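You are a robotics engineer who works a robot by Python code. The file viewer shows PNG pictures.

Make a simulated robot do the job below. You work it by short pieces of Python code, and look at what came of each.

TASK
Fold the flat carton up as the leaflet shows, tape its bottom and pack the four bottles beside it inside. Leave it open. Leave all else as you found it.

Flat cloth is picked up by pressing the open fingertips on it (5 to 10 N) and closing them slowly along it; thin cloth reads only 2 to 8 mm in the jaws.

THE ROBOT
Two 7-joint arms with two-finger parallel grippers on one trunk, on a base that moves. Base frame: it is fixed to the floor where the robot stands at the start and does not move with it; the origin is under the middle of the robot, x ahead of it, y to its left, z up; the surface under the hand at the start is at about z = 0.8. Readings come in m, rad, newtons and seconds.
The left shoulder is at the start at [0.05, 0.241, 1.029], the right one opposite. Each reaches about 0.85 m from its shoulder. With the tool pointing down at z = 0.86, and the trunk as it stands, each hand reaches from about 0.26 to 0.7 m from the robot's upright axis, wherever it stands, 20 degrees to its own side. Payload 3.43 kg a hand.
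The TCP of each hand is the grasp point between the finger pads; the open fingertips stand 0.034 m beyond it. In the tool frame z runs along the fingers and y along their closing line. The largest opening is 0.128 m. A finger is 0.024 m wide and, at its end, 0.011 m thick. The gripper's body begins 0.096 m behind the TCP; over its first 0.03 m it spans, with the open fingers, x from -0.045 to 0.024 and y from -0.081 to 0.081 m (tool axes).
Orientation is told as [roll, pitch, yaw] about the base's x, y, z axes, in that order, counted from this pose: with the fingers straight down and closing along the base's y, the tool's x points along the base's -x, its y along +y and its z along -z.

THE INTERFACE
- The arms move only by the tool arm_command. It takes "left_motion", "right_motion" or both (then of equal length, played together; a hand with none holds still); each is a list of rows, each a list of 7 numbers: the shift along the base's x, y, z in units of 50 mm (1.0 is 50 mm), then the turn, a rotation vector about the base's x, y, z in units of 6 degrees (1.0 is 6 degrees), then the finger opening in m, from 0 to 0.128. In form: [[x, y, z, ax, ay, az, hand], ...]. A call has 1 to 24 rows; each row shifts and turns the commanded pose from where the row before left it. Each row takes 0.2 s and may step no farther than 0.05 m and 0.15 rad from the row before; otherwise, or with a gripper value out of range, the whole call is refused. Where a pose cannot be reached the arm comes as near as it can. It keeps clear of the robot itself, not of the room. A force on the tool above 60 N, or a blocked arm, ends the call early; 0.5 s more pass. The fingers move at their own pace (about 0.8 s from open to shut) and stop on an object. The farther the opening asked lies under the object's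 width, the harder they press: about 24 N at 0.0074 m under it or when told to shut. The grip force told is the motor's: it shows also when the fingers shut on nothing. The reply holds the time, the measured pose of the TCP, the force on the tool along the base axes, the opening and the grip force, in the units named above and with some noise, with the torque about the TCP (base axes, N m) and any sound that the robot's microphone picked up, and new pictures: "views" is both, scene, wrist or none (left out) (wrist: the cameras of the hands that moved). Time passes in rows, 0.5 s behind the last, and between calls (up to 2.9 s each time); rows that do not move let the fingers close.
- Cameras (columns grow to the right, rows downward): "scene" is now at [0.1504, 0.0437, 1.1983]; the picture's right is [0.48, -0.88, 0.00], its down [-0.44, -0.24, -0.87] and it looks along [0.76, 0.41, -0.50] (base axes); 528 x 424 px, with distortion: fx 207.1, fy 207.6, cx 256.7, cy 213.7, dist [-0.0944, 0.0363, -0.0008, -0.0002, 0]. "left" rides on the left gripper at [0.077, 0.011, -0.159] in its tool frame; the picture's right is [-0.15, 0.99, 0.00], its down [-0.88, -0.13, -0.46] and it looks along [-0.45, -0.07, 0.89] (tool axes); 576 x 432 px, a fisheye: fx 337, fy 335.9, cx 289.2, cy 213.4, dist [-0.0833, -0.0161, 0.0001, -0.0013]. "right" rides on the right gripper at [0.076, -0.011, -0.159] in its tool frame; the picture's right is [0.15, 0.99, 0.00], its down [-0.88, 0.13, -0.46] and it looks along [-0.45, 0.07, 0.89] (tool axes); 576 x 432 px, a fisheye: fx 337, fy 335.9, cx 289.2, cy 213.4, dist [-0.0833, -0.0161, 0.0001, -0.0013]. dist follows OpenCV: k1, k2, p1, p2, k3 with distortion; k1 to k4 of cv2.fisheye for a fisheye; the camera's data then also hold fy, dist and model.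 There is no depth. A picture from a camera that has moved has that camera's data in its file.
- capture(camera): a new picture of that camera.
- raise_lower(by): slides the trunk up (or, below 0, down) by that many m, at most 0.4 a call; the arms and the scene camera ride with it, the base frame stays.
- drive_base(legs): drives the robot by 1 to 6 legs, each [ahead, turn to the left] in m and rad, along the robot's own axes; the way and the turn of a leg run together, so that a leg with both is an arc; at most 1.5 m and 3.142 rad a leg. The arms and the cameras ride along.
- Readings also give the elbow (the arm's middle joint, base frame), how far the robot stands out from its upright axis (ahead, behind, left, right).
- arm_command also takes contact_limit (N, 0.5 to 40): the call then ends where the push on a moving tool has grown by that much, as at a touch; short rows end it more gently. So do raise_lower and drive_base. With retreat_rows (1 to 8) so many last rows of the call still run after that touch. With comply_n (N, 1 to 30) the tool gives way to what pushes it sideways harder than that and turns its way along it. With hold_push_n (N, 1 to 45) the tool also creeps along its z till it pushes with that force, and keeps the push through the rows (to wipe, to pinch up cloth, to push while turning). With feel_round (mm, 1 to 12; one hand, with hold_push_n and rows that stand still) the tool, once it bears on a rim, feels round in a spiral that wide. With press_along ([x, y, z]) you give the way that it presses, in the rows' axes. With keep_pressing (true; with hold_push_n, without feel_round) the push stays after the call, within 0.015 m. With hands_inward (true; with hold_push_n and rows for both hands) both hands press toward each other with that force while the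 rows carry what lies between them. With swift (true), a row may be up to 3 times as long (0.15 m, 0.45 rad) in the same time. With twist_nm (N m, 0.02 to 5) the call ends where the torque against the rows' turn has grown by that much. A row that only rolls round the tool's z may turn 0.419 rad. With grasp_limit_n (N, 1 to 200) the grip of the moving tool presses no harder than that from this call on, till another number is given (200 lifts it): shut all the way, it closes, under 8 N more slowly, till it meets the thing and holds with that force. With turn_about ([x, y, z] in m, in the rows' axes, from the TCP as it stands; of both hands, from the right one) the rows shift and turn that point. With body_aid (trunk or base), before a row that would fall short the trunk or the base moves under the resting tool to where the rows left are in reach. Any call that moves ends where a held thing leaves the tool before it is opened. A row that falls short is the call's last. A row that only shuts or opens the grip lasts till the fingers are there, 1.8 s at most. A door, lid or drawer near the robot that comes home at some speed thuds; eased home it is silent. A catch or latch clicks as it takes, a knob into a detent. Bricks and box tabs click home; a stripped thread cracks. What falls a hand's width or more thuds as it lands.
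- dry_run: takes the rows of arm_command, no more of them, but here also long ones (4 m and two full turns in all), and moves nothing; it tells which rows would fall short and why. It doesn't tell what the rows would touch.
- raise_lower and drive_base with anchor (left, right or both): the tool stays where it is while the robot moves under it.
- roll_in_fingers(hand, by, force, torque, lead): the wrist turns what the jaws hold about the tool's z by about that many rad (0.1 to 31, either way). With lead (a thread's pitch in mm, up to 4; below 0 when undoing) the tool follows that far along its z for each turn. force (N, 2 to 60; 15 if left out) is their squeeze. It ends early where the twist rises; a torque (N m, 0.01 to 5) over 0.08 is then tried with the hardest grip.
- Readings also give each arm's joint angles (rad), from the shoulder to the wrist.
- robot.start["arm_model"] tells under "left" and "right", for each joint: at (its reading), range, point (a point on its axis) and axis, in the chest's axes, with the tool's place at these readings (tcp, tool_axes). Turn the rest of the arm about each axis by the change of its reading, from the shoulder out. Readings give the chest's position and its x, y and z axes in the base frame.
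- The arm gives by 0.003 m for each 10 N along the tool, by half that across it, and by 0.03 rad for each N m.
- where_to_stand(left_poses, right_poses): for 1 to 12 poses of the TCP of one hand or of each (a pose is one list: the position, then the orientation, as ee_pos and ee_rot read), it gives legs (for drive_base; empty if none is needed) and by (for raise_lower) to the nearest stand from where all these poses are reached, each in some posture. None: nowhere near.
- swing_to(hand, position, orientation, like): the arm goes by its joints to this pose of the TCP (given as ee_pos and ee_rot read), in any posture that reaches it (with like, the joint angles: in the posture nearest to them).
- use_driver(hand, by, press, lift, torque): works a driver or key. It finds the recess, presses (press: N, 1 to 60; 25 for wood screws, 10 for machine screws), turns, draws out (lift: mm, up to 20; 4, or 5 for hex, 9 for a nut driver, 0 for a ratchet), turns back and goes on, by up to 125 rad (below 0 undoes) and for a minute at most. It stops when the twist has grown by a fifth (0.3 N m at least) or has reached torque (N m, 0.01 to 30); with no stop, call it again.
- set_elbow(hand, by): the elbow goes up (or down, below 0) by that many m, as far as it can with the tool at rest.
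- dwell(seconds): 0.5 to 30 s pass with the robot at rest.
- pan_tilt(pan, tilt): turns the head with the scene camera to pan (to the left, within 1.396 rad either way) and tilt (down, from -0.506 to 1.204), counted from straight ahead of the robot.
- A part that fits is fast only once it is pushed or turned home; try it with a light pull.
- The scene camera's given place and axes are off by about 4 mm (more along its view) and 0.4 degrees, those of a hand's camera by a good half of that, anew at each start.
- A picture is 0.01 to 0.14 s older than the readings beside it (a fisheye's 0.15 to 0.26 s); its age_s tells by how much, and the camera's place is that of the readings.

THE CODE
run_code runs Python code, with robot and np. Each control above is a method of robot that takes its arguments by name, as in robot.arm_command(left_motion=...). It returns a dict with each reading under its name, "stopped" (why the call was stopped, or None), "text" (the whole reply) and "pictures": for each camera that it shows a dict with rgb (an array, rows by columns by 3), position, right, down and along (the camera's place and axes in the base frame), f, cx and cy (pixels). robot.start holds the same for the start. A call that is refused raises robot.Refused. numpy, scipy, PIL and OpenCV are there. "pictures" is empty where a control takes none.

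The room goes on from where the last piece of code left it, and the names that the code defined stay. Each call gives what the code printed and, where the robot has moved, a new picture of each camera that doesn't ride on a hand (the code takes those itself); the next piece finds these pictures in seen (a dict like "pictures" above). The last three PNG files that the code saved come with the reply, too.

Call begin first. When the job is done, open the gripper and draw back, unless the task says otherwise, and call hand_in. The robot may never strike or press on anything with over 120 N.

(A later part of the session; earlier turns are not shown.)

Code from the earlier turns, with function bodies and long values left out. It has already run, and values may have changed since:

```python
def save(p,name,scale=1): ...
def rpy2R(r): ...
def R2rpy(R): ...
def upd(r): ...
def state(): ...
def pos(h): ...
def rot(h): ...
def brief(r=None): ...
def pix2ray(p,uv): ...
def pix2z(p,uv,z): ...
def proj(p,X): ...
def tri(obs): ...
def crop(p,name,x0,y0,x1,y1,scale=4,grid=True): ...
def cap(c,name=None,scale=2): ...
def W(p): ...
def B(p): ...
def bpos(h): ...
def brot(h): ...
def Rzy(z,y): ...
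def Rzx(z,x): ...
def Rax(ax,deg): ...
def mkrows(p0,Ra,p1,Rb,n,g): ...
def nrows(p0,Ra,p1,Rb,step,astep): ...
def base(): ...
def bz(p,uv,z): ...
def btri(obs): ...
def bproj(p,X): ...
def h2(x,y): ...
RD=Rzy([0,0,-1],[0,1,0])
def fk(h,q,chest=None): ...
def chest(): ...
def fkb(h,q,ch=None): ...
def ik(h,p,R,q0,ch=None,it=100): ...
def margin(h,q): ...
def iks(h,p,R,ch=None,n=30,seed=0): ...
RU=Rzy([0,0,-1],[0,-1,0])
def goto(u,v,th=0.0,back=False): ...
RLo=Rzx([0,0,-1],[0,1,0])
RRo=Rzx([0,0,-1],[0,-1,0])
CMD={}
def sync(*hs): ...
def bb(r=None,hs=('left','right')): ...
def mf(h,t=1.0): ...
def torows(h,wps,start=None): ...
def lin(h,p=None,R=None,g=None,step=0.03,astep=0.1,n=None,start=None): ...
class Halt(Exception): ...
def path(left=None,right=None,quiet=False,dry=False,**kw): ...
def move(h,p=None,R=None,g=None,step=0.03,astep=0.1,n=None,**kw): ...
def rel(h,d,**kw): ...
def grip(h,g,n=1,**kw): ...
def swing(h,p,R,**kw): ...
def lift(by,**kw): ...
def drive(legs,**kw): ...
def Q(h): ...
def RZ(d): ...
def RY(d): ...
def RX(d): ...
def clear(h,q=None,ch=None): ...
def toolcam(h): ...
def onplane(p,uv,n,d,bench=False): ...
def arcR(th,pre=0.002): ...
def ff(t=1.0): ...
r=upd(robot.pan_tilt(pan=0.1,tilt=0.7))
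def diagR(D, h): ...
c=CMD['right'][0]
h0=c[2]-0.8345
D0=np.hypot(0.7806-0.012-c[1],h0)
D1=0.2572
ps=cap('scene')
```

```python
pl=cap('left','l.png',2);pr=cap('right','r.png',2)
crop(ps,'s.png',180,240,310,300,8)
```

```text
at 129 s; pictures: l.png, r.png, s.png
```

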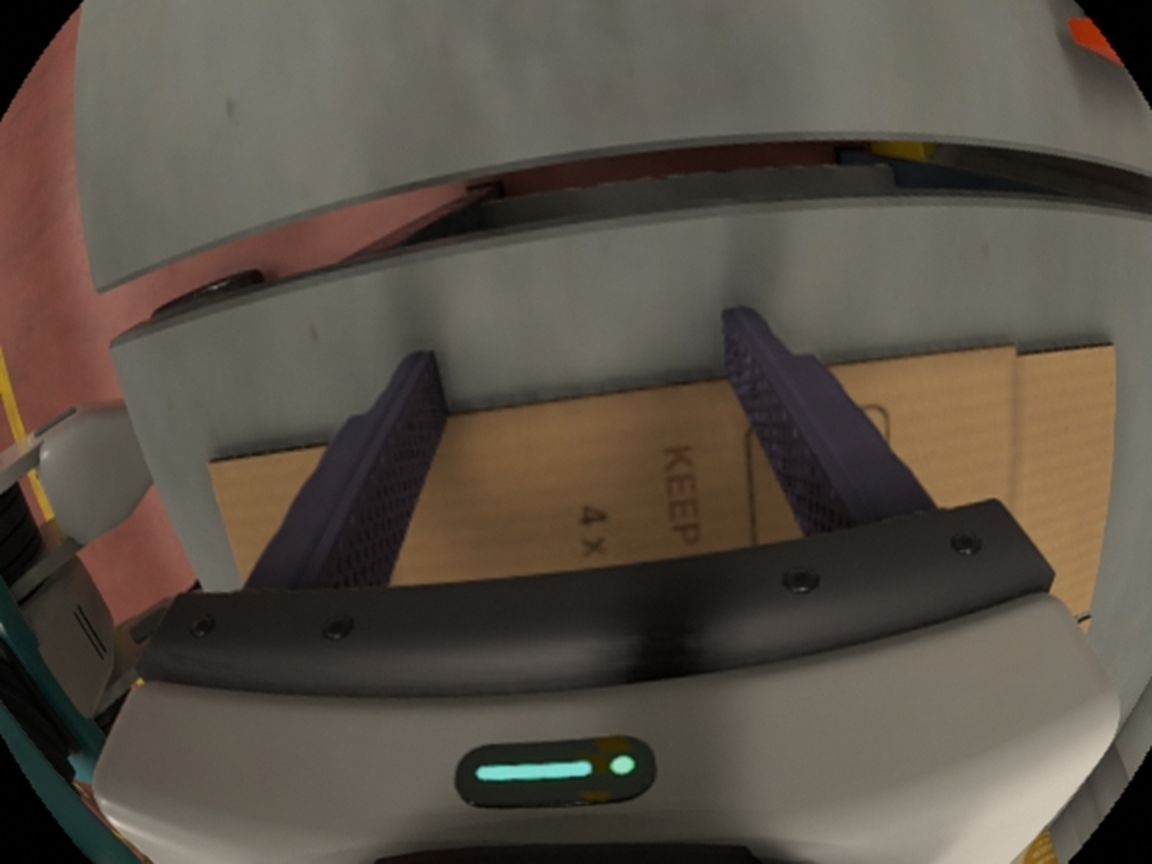

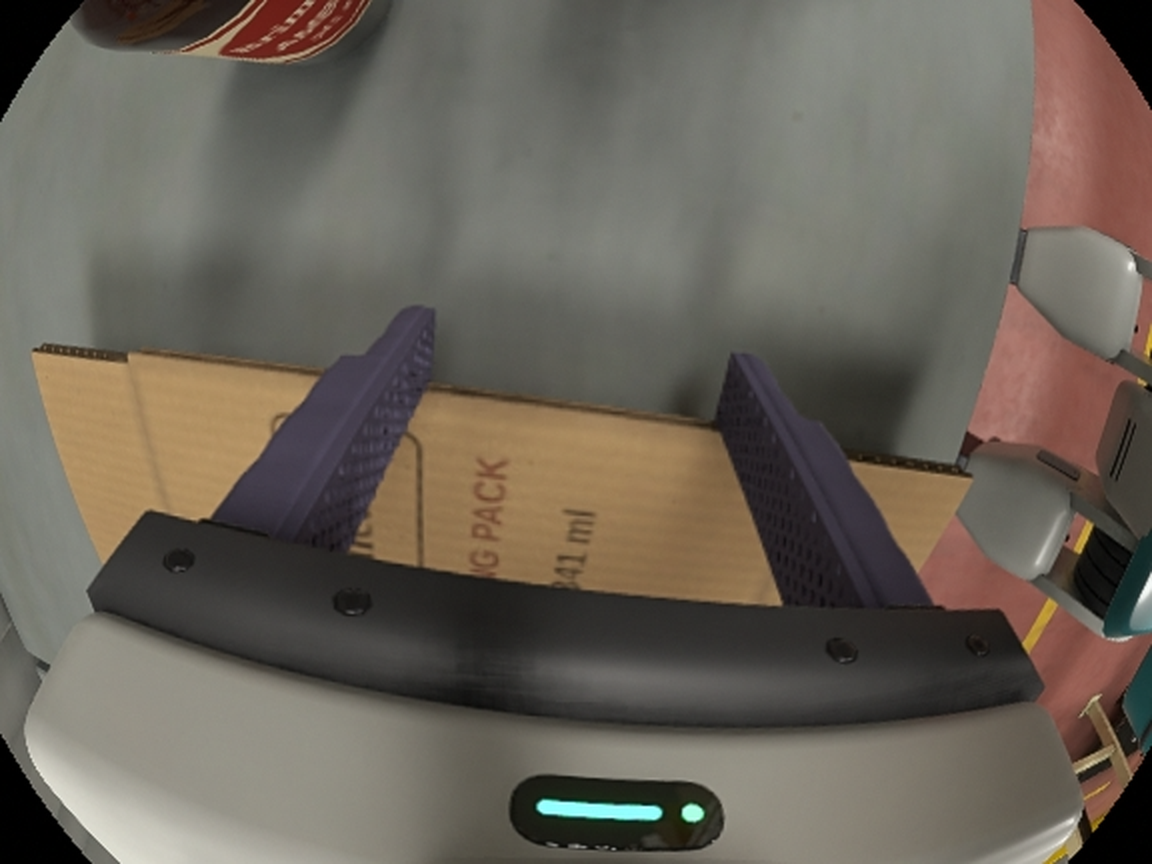

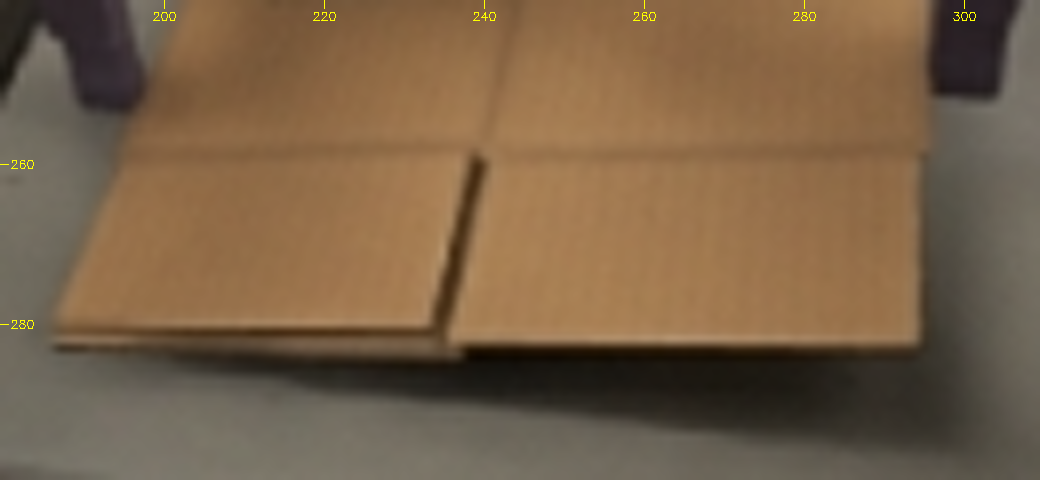

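```python
path(right=[(diagR(D,h),RRo,0.09) for D,h in zip(np.linspace(0.2472,0.268,10),np.linspace(0.05,0.02,10))],quiet=True)
path(right=[(diagR(D,h),RRo,0.09) for D,h in zip(np.linspace(0.268,0.272,5),np.linspace(0.02,0.002,5))],quiet=True)
move('right',[0.54,0.478,0.837],RRo,step=0.004); rel('left',[0,0.008,0.002])
path(left=lin('left',[0.54,0.79,0.92],n=5),right=lin('right',[0.5,0.478,0.92],n=5))
move('right',[0.40,0.54,0.92],RRo,g=0.09)
pr=cap('right','r.png',2)
move('left',[0.53,0.735,0.87],RLo,g=0.09)
r=move('left',[0.53,0.735,0.835],step=0.003,contact_limit=3)
sync(); rel('left',[0,0,-0.002]); print(ff())
```

```text
R p [0.5401 0.4791 0.8383] z [-0.  0. -1.] x [ 0. -1. -0.] F [-0.   0.3 -0.3] T [ 0.02 -0.02 -0.02] w 0.0901 gf 0.0
L p [0.5385 0.7998 0.8374] z [ 0.  0. -1.] x [0. 1. 0.] F [ 0.5 -0.7  0.3] T [-0.05  0.04 -0.04] w 0.09 gf 0.0
L p [0.5399 0.7893 0.9212] z [ 0.  0. -1.] x [0. 1. 0.] F [-0.4 -0.6  0.6] T [-0.01  0.02 -0.01] w 0.09 gf 0.0
R p [0.499  0.4784 0.9206] z [-0.  0. -1.] x [ 0. -1. -0.] F [1.1 0.7 0.6] T [ 0.04  0.04 -0.03] w 0.0901 gf 0.1
R p [0.3994 0.539  0.9223] z [-0. -0. -1.] x [ 0. -1.  0.] F [ 0.1 -0.5  0. ] T [ 0.    0.   -0.01] w 0.0901 gf 0.1
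L p [0.5317 0.7349 0.8705] z [ 0.  0. -1.] x [0. 1. 0.] F [-0.6  0.4  0.6] T [-0.02 -0.02 -0.02] w 0.09 gf 0.1
L p [0.5296 0.7336 0.8438] z [ 0.  0. -1.] x [0. 1. 0.] F [0.6 0.5 0.8] T [0.01 0.   0.03] w 0.09 gf 0.1
STOPPED stopped in row 11 (left hand): the force on the tool changed by as much as was asked; the commanded pose now lies on the row's line, as far along as the tool got
L p [0.5296 0.7336 0.8436] z [ 0.  0. -1.] x [0. 1. 0.] F [-0.8  1.   3.8] T [-0.01  0.24  0.03] w 0.09 gf 0.0
(array([-0.18,  0.23,  3.92]), array([0.05, 0.06, 0.16]))
at 144 s; pictures: scene, r.png
```

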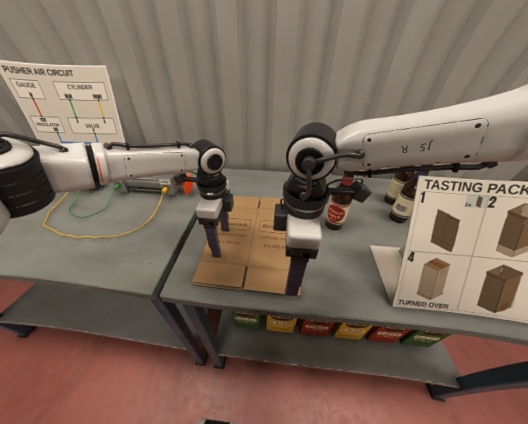

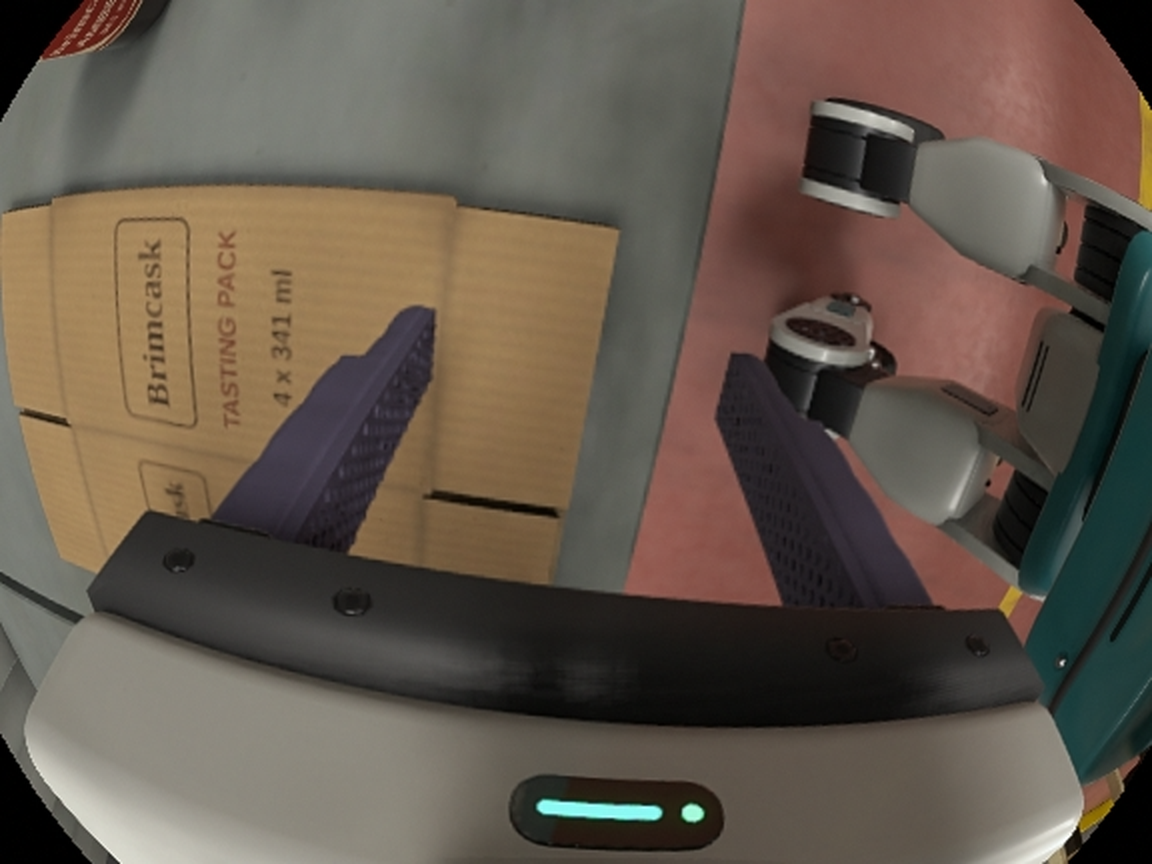

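```python
for k,uv in dict(c1=(619,230),c2=(558,511),cr=(456,198),slot=(428,495),s1=(553,519)).items(): print(k,bz(pr,h2(*uv),0.810))
rel('left',[0,0,-0.0015],quiet=True)
move('right',[0.365,0.575,0.88],RU,g=0.0)
grip('right',0.0,n=2,quiet=True)
move('right',[0.365,0.575,0.8365],RU,step=0.01)
sync('right')
r=move('right',[0.39,0.575,0.8365],step=0.001,contact_limit=2)
print(ff())
pr=cap('right','r.png',2)
```

```text
c1 [[0.3856 0.5099 0.81  ]]
c2 [[0.3916 0.6493 0.81  ]]
cr [[0.4537 0.5051 0.81  ]]
slot [[0.4562 0.6503 0.81  ]]
s1 [[0.3934 0.6545 0.81  ]]
R p [0.3645 0.5765 0.878 ] z [ 0.  0. -1.] x [1.   0.01 0.  ] F [-0.   0.1  0.4] T [-0.01 -0.03 -0.01] w 0.0003 gf 18.9
R p [0.366  0.5747 0.8355] z [ 0. -0. -1.] x [ 1.  0. -0.] F [ 0.   0.4 -0.2] T [-0.01 -0.03  0.01] w 0.0003 gf 18.6
R p [0.3765 0.5766 0.8369] z [ 0.  0. -1.] x [1. 0. 0.] F [-0.1  0.1  0. ] T [-0.03 -0.    0.  ] w 0.0003 gf 19.0
STOPPED stopped in row 15 (right hand): the force on the tool changed by as much as was asked; the commanded pose now lies on the row's line, as far along as the tool got
(array([-0.04, -0.  ,  0.3 ]), array([-0.18, -0.07,  0.05]))
at 155 s; pictures: scene, r.png
```

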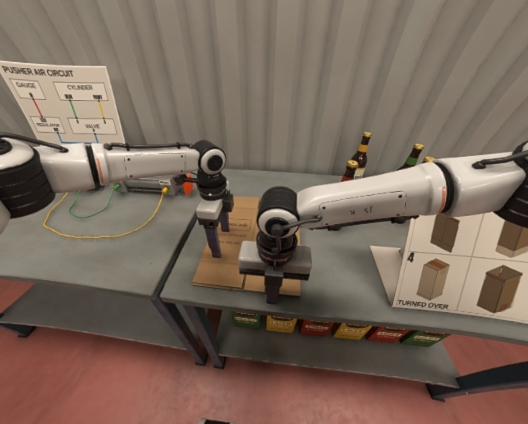

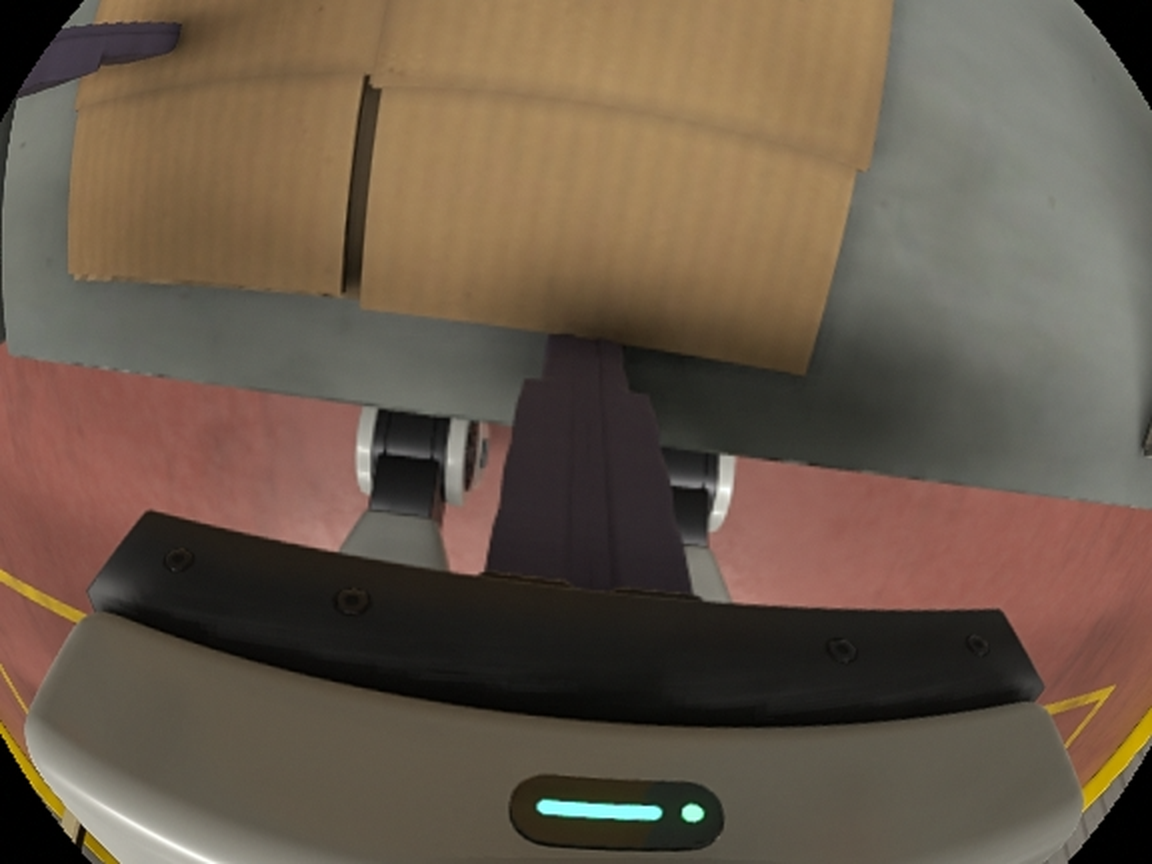

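```python
r=grip('left',0.09,n=8,hold_push_n=8,keep_pressing=True)
print(ff())
sync('right'); p0=CMD['right'][0].copy(); print(p0)
def arcF(ph,pre=0.003):
    t=np.radians(ph); return np.array([p0[0]+0.067*(1-np.cos(t))+pre,0.575,p0[2]+0.067*np.sin(t)])
move('right',arcF(0),RU,n=3,quiet=True); print(ff())
for a,b in((0,10),(10,25),(25,45)):
    path(right=[(arcF(t),RU,0.0) for t in np.linspace(a,b,6)[1:]],quiet=True); print(b,ff(),bpos('right'))
pr=cap('right','r.png',2)
ps=cap('scene'); crop(ps,'s.png',150,130,390,330,4)
```

```text
L p [0.5293 0.7336 0.8435] z [-0. -0. -1.] x [ 0.  1. -0.] F [0.1 2.1 6.9] T [-0.06  0.13 -0.01] w 0.0904 gf 0.3
  > left_still pressing with: 8
(array([-0.91,  1.34,  7.49]), array([-0.09, -0.21, -0.11]))
[0.3764 0.5765 0.836 ]
(array([-0.32,  1.39,  8.72]), array([-2.66, -0.01,  1.1 ]))
10 (array([-0.2 ,  1.03,  8.95]), array([ 0.19, -0.23,  0.06])) [0.3798 0.5741 0.8461]
25 (array([-0.14,  0.96,  8.56]), array([-0.24, -0.06,  0.04])) [0.385  0.5757 0.8638]
45 (array([-0.29,  0.87,  8.61]), array([-0.06, -0.03,  0.06])) [0.3996 0.5762 0.8824]
at 168 s; pictures: scene, r.png, s.png
```

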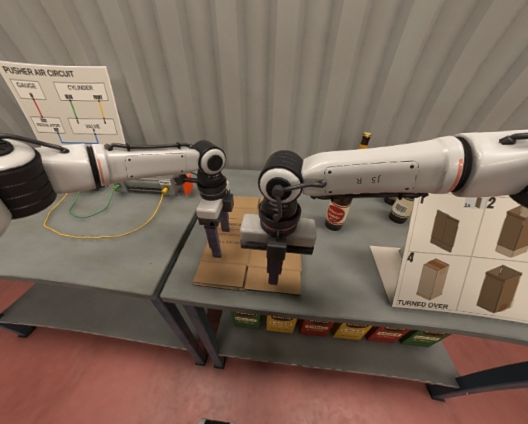

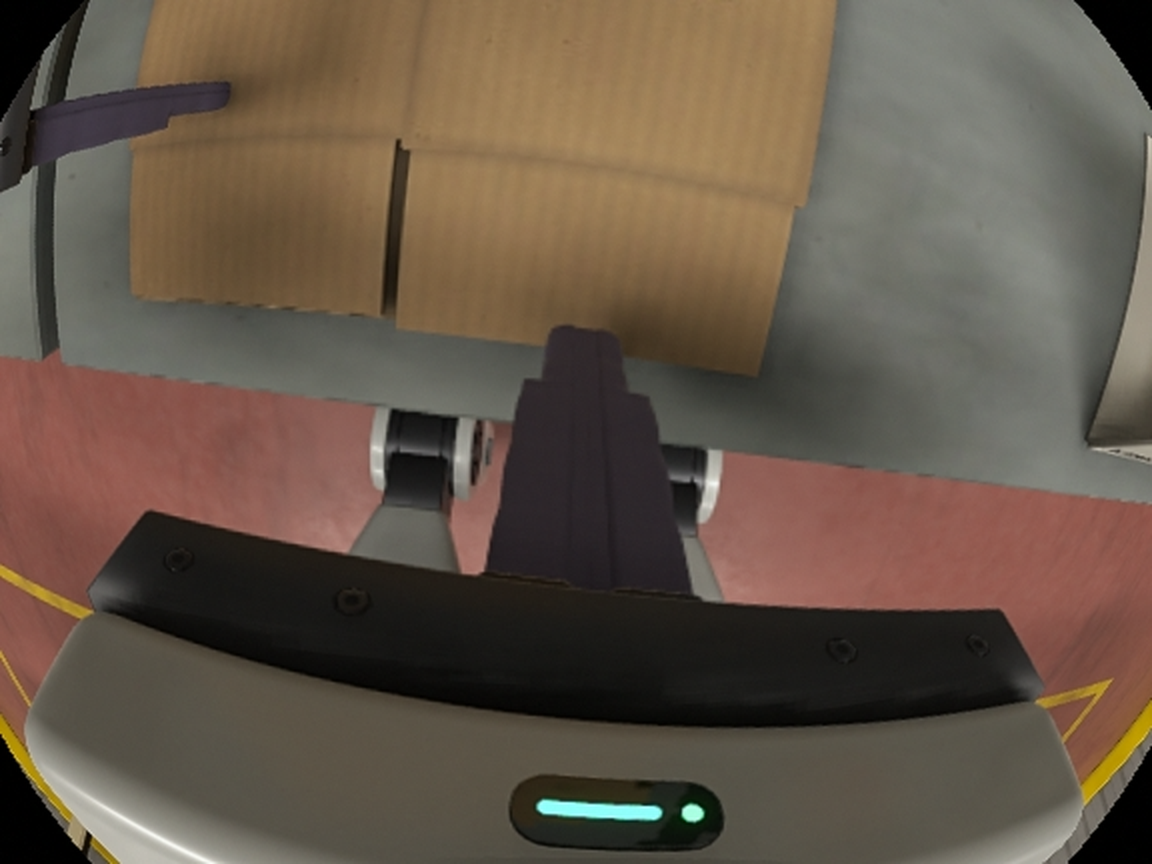

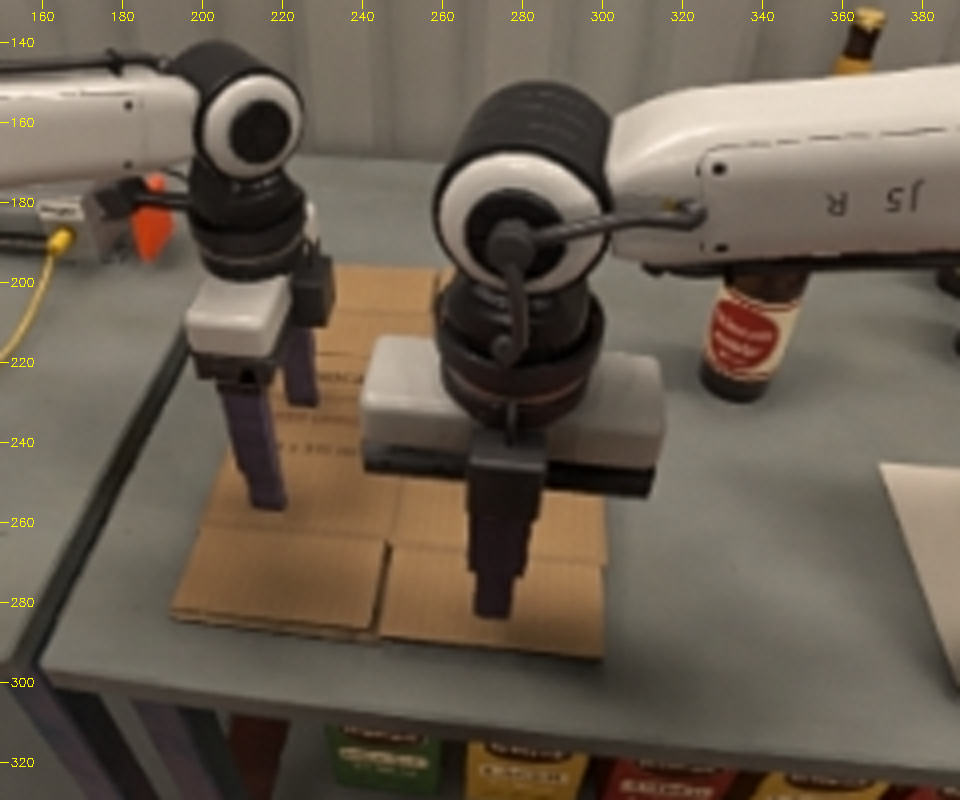

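```python
for k,uv in dict(c1=(756,376),c2=(397,328),cr=(806,206),slot=(404,146)).items(): print(k,bz(pr,h2(*uv),0.810))
R35=RY(-35)@RRo
print(R35)
def tcp_for(R,pt,off): return np.array(pt,float)-R@np.array(off,float)
sgn=-np.sign(R35[0,1])   # near finger's side in tool y
g=0.06
off=[0,sgn*g/2,0.034]
move('right',[0.37,0.59,0.92],RRo,g=g)
move('right',tcp_for(R35,[0.375,0.595,0.83],off),R35)
print(Q('right'),clear('right'))
r=move('right',tcp_for(R35,[0.375,0.595,0.798],off),step=0.002,contact_limit=2)
sync('right'); tip=bpos('right')+brot('right')@off; print('tip',tip)
pr=cap('right','r.png',2)
```

```text
c1 [[0.3909 0.5075 0.81  ]]
c2 [[0.3913 0.6444 0.81  ]]
cr [[0.4598 0.5032 0.81  ]]
slot [[0.4602 0.6473 0.81  ]]
[[ 0.     -0.8192  0.5736]
 [-1.      0.      0.    ]
 [ 0.     -0.5736 -0.8192]]
R p [0.3711 0.5903 0.9202] z [ 0.  0. -1.] x [ 0. -1. -0.] F [-0.2 -0.4 -0.8] T [-0.01 -0.   -0.02] w 0.0598 gf 0.1
  > left_still pressing with: 8
R p [0.3744 0.5933 0.8991] z [ 0.28  0.   -0.96] x [-0. -1. -0.] F [-0.3 -0.1  0.4] T [ 0.   -0.01  0.  ] w 0.0598 gf 0.0
  > left_still pressing with: 8
  > right hand out of reach, approached as far as the arm can: row 4 (row 4: the arm would meet the robot's body; short by 0.004 m and 0.07 rad)
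Traceback (most recent call last):
  File "code32", line 10, in <module>
    move('right',tcp_for(R35,[0.375,0.595,0.83],off),R35)
    ~~~~^^^^^^^^^^^^^^^^^^^^^^^^^^^^^^^^^^^^^^^^^^^^^^^^^
  File "code20", line 51, in move
    return path(**{h:lin(h,p,R,g,step,astep,n)},**kw)
  File "code20", line 47, in path
    if short: raise Halt('out of reach')
              ^^^^^^^^^^^^^^^^^^^^^^^^^^
Halt: out of reach
at 173 s; pictures: scene
```

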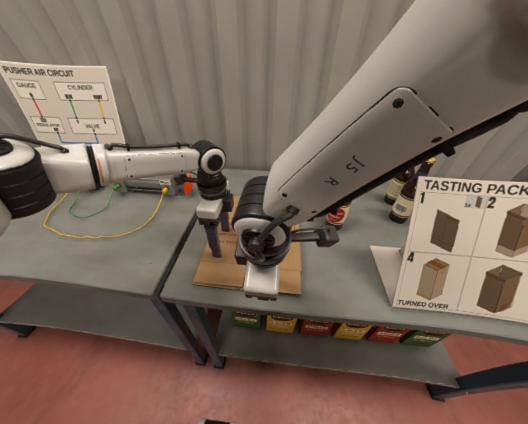

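```python
move('right',[0.40,0.45,1.02],RRo)
sync('left')
p=CMD['left'][0]
move('left',[p[0]-0.085,p[1],p[2]],RLo,step=0.005,hold_push_n=6)
move('left',[0.43,0.80,1.0],RLo)
pl=cap('left','l.png',2)
drive([[-0.2,0]])
```

```text
R p [0.4026 0.4498 1.0182] z [ 0.  0. -1.] x [-0. -1. -0.] F [-0.3 -1.  -0.5] T [0.02 0.02 0.  ] w 0.0598 gf 0.0
  > left_still pressing with: 8
L p [0.4465 0.7349 0.8442] z [ 0.   -0.01 -1.  ] x [ 0.  1. -0.] F [ 2.7 -0.2  6.7] T [-0.08  0.01  0.03] w 0.0898 gf 0.2
L p [0.4296 0.7989 0.9949] z [-0. -0. -1.] x [ 0.  1. -0.] F [-0.3  0.8 -1.4] T [ 0.02 -0.02 -0.01] w 0.0899 gf 0.0
base [-0.2068  0.5678  0.0273] None
at 183 s; pictures: scene, l.png
```

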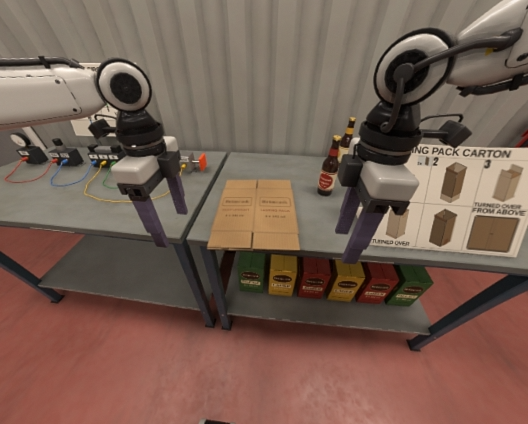

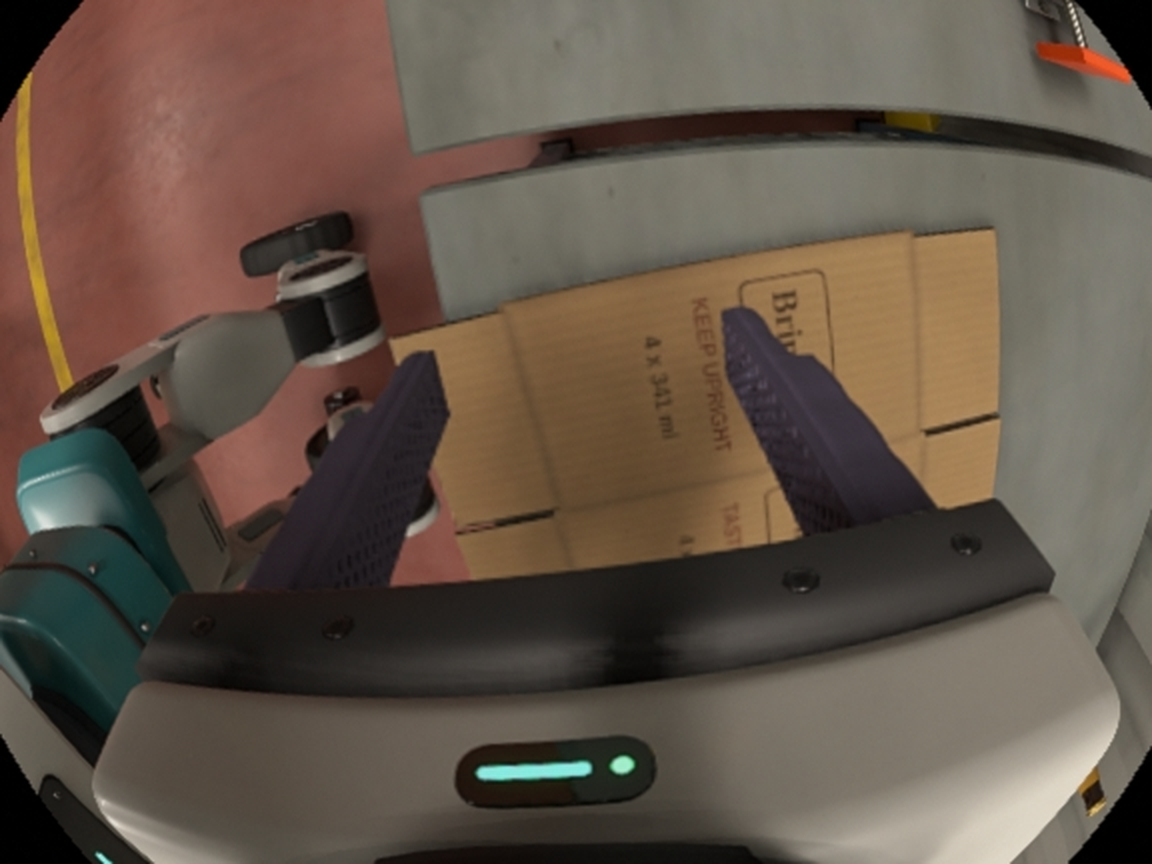

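```python
for k,uv in dict(crL=(503,304),botL=(390,340),slot=(554,513),m=(457,531),tcL=(912,232),slot2=(925,432)).items(): print(k,bz(pl,h2(*uv),0.809))
print(bz(pl,h2(421,195),0.8),bz(pl,h2(441,320),0.8))
RH=Rzy([1,0,0],[0,0,-1]); print(RH)
def CH(u,v,z,th=0): return (np.array([u,v,z]),RZ(th))
for ch in(CH(-0.2,0.68,1.05),CH(-0.2,0.68,0.95),CH(-0.25,0.68,1.0),CH(-0.2,0.6,1.0)):
    print(ch[0])
    for p,R in(([0.27,0.62,0.81],RH),([0.40,0.62,0.81],RH),([0.27,0.62,0.81],RH@RZ(90)),([0.27,0.62,0.81],RH@RZ(-90))):
        s=iks('right',p,R,ch,n=12); print('  R',[(round(m,2),q.round(2)) for m,q in s[:1]])
    s=iks('left',[0.41,0.78,0.84],RY(-20)@RLo,ch,n=12); print('  L',[(round(m,2),q.round(2)) for m,q in s[:1]])
```

```text
crL [[0.3835 0.7804 0.809 ]]
botL [[0.316  0.7709 0.809 ]]
slot [[0.3886 0.6435 0.809 ]]
m [[0.3242 0.6378 0.809 ]]
tcL [[0.6205 0.7977 0.809 ]]
slot2 [[0.636  0.6641 0.809 ]]
[[0.3491 0.8475 0.8   ]] [[0.3456 0.7746 0.8   ]]
[[ 0.  0.  1.]
 [-1.  0.  0.]
 [ 0. -1.  0.]]
[-0.2   0.68  1.05]
  R [(np.float64(0.47), array([ 0.59,  0.46, -1.51,  2.04, -0.95, -1.53, -0.05]))]
  R [(np.float64(0.74), array([ 0.79,  0.39, -1.41,  1.69, -0.75, -1.27,  0.08]))]
  R [(np.float64(0.47), array([-0.16,  0.09, -0.73,  2.04, -1.3 , -0.77,  1.14]))]
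  R [(np.float64(0.47), array([ 0.03,  0.26, -0.93,  2.04,  1.93,  1.02,  1.24]))]
  L [(np.float64(0.4), array([ 1.83,  0.34, -1.93,  1.36, -1.58,  1.17,  2.61]))]
[-0.2   0.68  0.95]
  R [(np.float64(0.24), array([ 0.11,  0.14, -0.88,  2.27,  2.16,  1.14,  2.41]))]
  R [(np.float64(0.62), array([ 0.78,  0.37, -1.16,  1.9 , -0.61, -1.28, -0.27]))]
  R [(np.float64(0.24), array([ 0.43,  0.34, -1.14,  2.27, -0.89, -1.44,  1.07]))]
  R [(np.float64(0.24), array([ 0.01,  0.05, -0.8 ,  2.27,  2.14,  1.01,  0.75]))]
  L [(np.float64(0.48), array([ 1.77,  0.35, -1.52,  1.29, -1.71,  1.53,  2.51]))]
[-0.25  0.68  1.  ]
  R [(np.float64(0.47), array([ 0.64,  0.43, -1.32,  2.05, -0.81, -1.43, -0.18]))]
  R [(np.float64(0.75), array([ 0.87,  0.35, -1.29,  1.62, -0.63, -1.17, -0.03]))]
  R [(np.float64(0.47), array([ 0.46,  0.37, -1.13,  2.05, -0.89, -1.29,  1.26]))]
  R [(np.float64(0.47), array([ 0.54,  0.4 , -1.22,  2.05, -0.85, -1.36, -1.82]))]
  L [(np.float64(0.63), array([ 1.78,  0.24, -1.75,  1.03, -1.58,  1.32,  2.37]))]
[-0.2  0.6  1. ]
  R [(np.float64(0.51), array([ 0.36,  0.11, -1.21,  1.97, -1.08, -1.37, -0.4 ]))]
  R [(np.float64(0.54), array([ 0.78,  0.14, -1.28,  1.62, -0.75, -1.31, -0.14]))]
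  R [(np.float64(0.52), array([ 0.4 ,  0.12, -1.26,  1.97, -1.05, -1.41,  1.19]))]
  R [(np.float64(0.52), array([ 0.38,  0.12, -1.24,  1.97, -1.07, -1.39, -1.96]))]
  L [(np.float64(0.55), array([ 1.83,  0.56, -1.77,  1.43, -1.62,  1.32,  2.45]))]
at 183 s; pictures: none, as the robot has not moved
```

```python
def goto(u,v,th=0.0,back=False):
    b=base(); d=np.array([u,v])-b[:2]; L=np.linalg.norm(d)
    a=np.arctan2(d[1],d[0])
    if back: a=a+np.pi; L=-L
    wrap=lambda x:(x+np.pi)%(2*np.pi)-np.pi
    legs=[[0,wrap(a-b[2])],[L,0],[0,wrap(th-a)]]
    legs=[l for l in legs if abs(l[0])>1e-3 or abs(l[1])>2e-3]
    return drive(legs)
drive([[-0.15,0]])
goto(-0.22,0.66)
bb()
lift(-0.1)
print(Q('right'),Q('left'))
RHc=RZ(4.8)@RH
move('right',[0.24,0.5,0.88],RZ(4.8)@RY(-50)@RRo,g=0.05)
print(Q('right'))
move('right',[0.25,0.6,0.83],RHc)
print(Q('right'))
pr=cap('right','r.png',2)
```

```text
base [-0.3593  0.5588  0.0313] None
base [-0.2167  0.6591  0.0213] None
L p [0.2306 0.8909 0.9959] z [-0.  0. -1.] x [0. 1. 0.] F [-0.8 -0.1 -0.6] T [-0.    0.01  0.02] w 0.0899 gf 0.1
R p [0.2022 0.5413 1.0166] z [-0.  0. -1.] x [-0. -1. -0.] F [0.7 0.2 0.8] T [-0.01  0.03  0.02] w 0.0598 gf 0.0
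chest [-0.2149  0.6617  1.0178] None
[ 2.515  0.405 -2.323  1.824 -0.756  1.216  2.525] [ 2.004  0.798 -1.775  1.761  1.887 -1.625 -0.661]
R p [0.2393 0.4998 0.8801] z [ 0.76  0.07 -0.64] x [ 0.09 -1.    0.  ] F [ 0.6  0.1 -0.5] T [-0.03 -0.01  0.  ] w 0.0502 gf 0.1
[ 1.436  0.949 -1.377  2.512 -2.419  1.585  3.005]
R p [0.2392 0.4998 0.8802] z [ 0.76  0.07 -0.64] x [ 0.09 -1.    0.  ] F [ 1.1 -0.   0.4] T [ 0.04 -0.    0.  ] w 0.0502 gf 0.1
  > right hand out of reach, approached as far as the arm can: row 1 (row 1: joint 4, 7 at its end (1 is at the shoulder); short by 0.017 m and 0.105 rad)
Traceback (most recent call last):
  File "code35", line 18, in <module>
    move('right',[0.25,0.6,0.83],RHc)
    ~~~~^^^^^^^^^^^^^^^^^^^^^^^^^^^^^
  File "code20", line 51, in move
    return path(**{h:lin(h,p,R,g,step,astep,n)},**kw)
  File "code20", line 47, in path
    if short: raise Halt('out of reach')
              ^^^^^^^^^^^^^^^^^^^^^^^^^^
Halt: out of reach
at 198 s; pictures: scene
```

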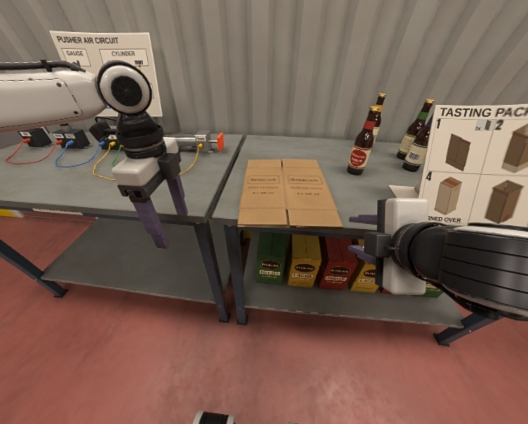

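```python
drive([[-0.25,0]])
b=base()
swing('right',[b[0]+0.47,0.58,0.90],RHc,like=[0.6,0.43,-1.3,2.05,-0.8,-1.43,-0.18])
print(Q('right'))
drive([[-0.22-base()[0],0]])
move('right',[0.25,0.6,0.84],RHc)
print(Q('right'))
pr=cap('right','r.png',2)
```

```text
base [-0.4674  0.6546  0.0343] None
R p [0.0014 0.5803 0.8999] z [1.   0.09 0.  ] x [ 0.09 -1.    0.  ] F [ 0.1 -0.8 -1. ] T [-0.01 -0.    0.  ] w 0.0502 gf 0.1
[ 1.054  0.59  -1.637  2.396 -0.564 -1.747 -0.08 ]
base [-0.2172  0.6619  0.0253] None
R p [0.2507 0.6011 0.8389] z [1.   0.08 0.  ] x [ 0.08 -1.    0.  ] F [-0.1 -0.4  0.4] T [-0.01  0.01  0.  ] w 0.0502 gf 0.0
[ 0.958  0.532 -1.745  2.25  -0.714 -1.721  0.021]
at 209 s; pictures: scene, r.png
```

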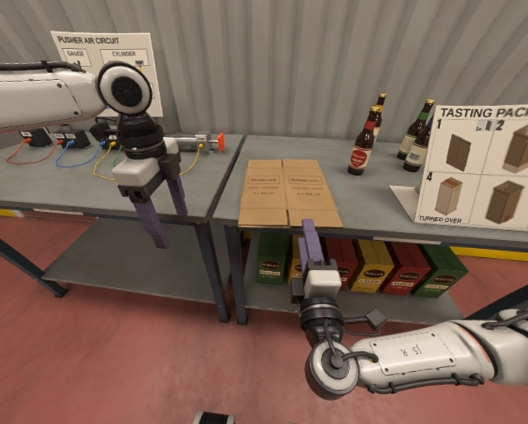

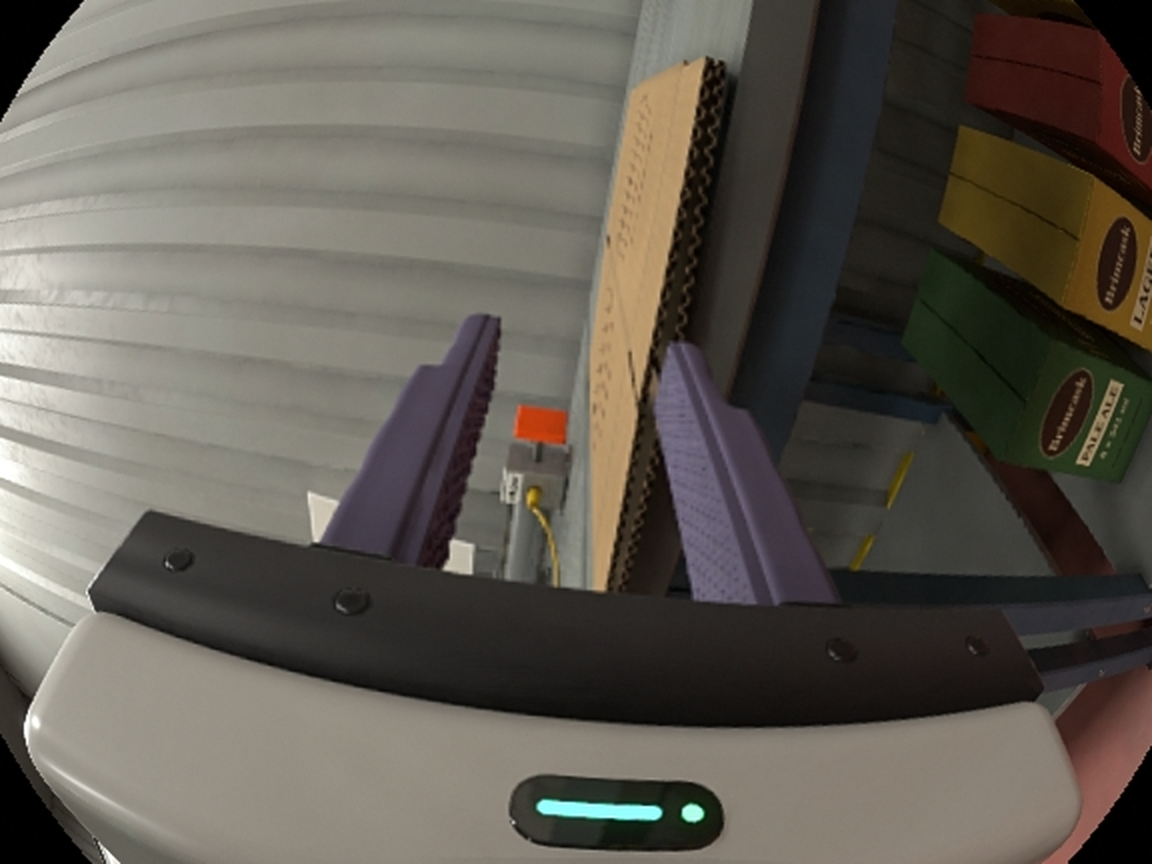

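```python
RLp=RY(-22)@RZ(4.8)@RD
print(Q('left'))
move('left',[0.36,0.72,0.93],RY(-22)@RLo,g=0.09)
print(Q('left'))
move('left',[0.40,0.69,0.87],RLp,g=0.09)
print(Q('left'))
r=move('left',[0.40,0.69,0.83],step=0.003,contact_limit=3)
r=grip('left',0.09,n=8,hold_push_n=8,keep_pressing=True)
# lower pad at z=0.8055
move('right',[0.275,0.595,0.8305],RHc)
pr=cap('right','r.png',2)
```

```text
[ 1.995  0.799 -1.775  1.766  1.88  -1.62  -0.66 ]
L p [0.361  0.7223 0.9322] z [ 0.37 -0.   -0.93] x [-0.  1. -0.] F [-0.5 -0.4  0.6] T [ 0.01 -0.02 -0.04] w 0.0899 gf 0.1
[ 1.974  0.264 -1.745  1.374  1.628 -1.401 -0.492]
L p [0.3977 0.6898 0.8722] z [ 0.38 -0.   -0.93] x [-0.92 -0.08 -0.38] F [ 0.6 -0.6  0. ] T [0.04 0.01 0.  ] w 0.0899 gf 0.0
[ 1.855  0.112 -1.808  1.161  1.581 -1.292  1.115]
L p [0.4006 0.6903 0.8462] z [ 0.38 -0.   -0.93] x [-0.92 -0.08 -0.38] F [-0.4  0.9  0.6] T [ 0.01 -0.03 -0.01] w 0.0899 gf 0.0
STOPPED stopped in row 11 (left hand): the force on the tool changed by as much as was asked; the commanded pose now lies on the row's line, as far along as the tool got
L p [0.4016 0.6894 0.846 ] z [ 0.38 -0.   -0.93] x [-0.92 -0.08 -0.38] F [-2.6  1.3  7.6] T [0.01 0.09 0.  ] w 0.09 gf 0.0
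  > left_still pressing with: 8
R p [0.2766 0.5949 0.8321] z [1.   0.08 0.  ] x [ 0.08 -1.    0.  ] F [ 0.  -0.6  0.7] T [-0.01  0.02 -0.01] w 0.0502 gf 0.0
  > left_still pressing with: 8
at 220 s; pictures: scene, r.png
```

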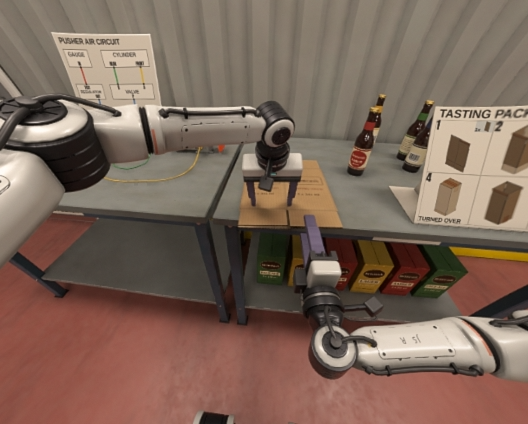

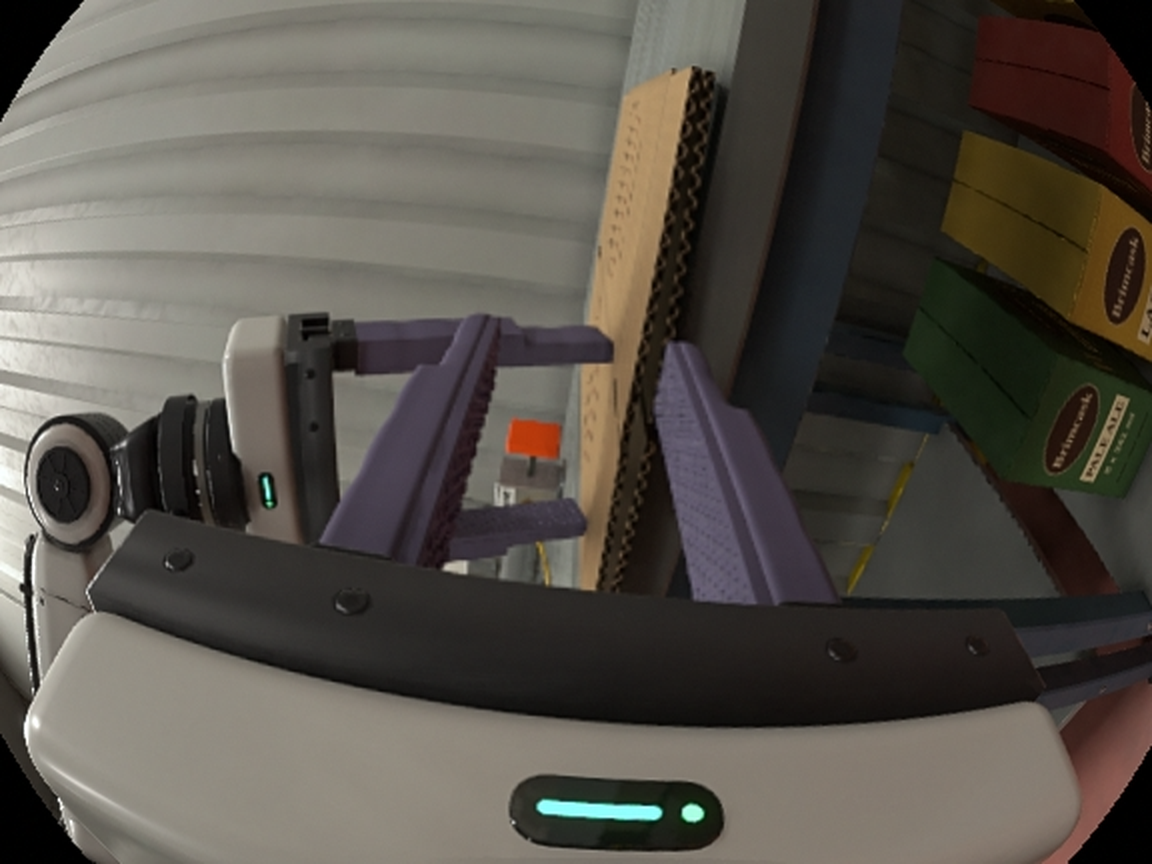

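```python
crop(pr,'a.png',300,130,380,230,10)
n=[0.9965,0.083,0]; d=np.array([0.3215,0.638,0])@n
for nm,uv in dict(uptop=(658,300),upbot=(668,300),lowtop=(680,300),lowbot=(690,300)).items(): print(nm,onplane(pr,h2(*uv),n,d,True))
print(bpos('right')+brot('right')@[0,0.025,0.034])
print(bproj(pr,[bpos('right')+brot('right')@[x,0.025,0.034] for x in(-.012,.012)]))
```

```text
uptop [0.3265 0.5786 0.8089]
upbot [0.3265 0.578  0.8057]
lowtop [0.3266 0.5773 0.8018]
lowbot [0.3266 0.5768 0.7985]
[0.3106 0.5976 0.8072]
[[324.2341 203.9631]
 [331.4141 169.185 ]]
at 220 s; pictures: a.png
```

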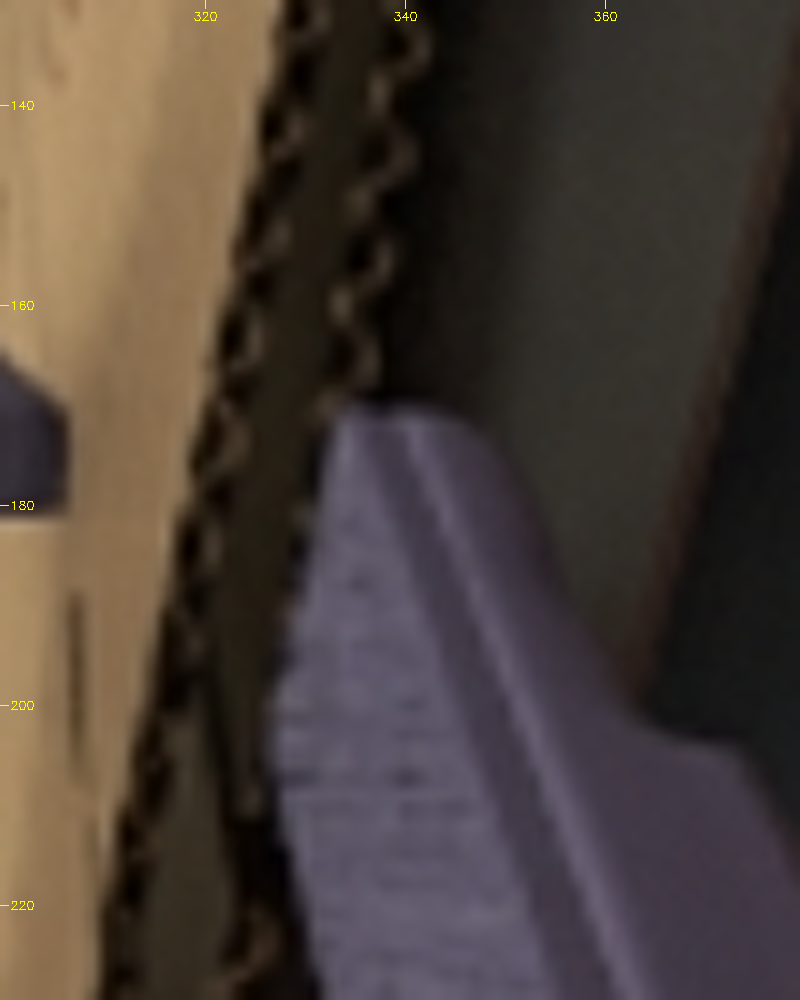

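```python
axc=np.array([0.9965,0.083,0])
rel('right',[0,0,-0.0035],quiet=True)
r=rel('right',axc*0.026,step=0.001,contact_limit=2.5)
pr=cap('right'); crop(pr,'a.png',280,110,400,250,6)
sync('right')
rel('right',axc*0.001+[0,0,0.006],step=0.001); print(ff())
pr=cap('right'); crop(pr,'b.png',280,110,400,250,6)
```

```text
R p [0.3008 0.5972 0.8272] z [1.   0.08 0.  ] x [ 0.08 -1.    0.  ] F [0.3 0.  0.1] T [0.04 0.   0.  ] w 0.0502 gf 0.0
STOPPED stopped in row 2 (right hand): the force on the tool changed by as much as was asked; the commanded pose now lies on the row's line, as far along as the tool got
  > left_still pressing with: 8
R p [0.3017 0.5982 0.8317] z [ 1.    0.08 -0.  ] x [ 0.08 -1.    0.  ] F [-1.4  0.1 -1.1] T [-0.02  0.05 -0.01] w 0.0499 gf 0.4
  > left_still pressing with: 8
(array([0.87, 0.22, 8.82]), array([-1.72, -0.02, -1.2 ]))
at 230 s; pictures: scene, a.png, b.png
```

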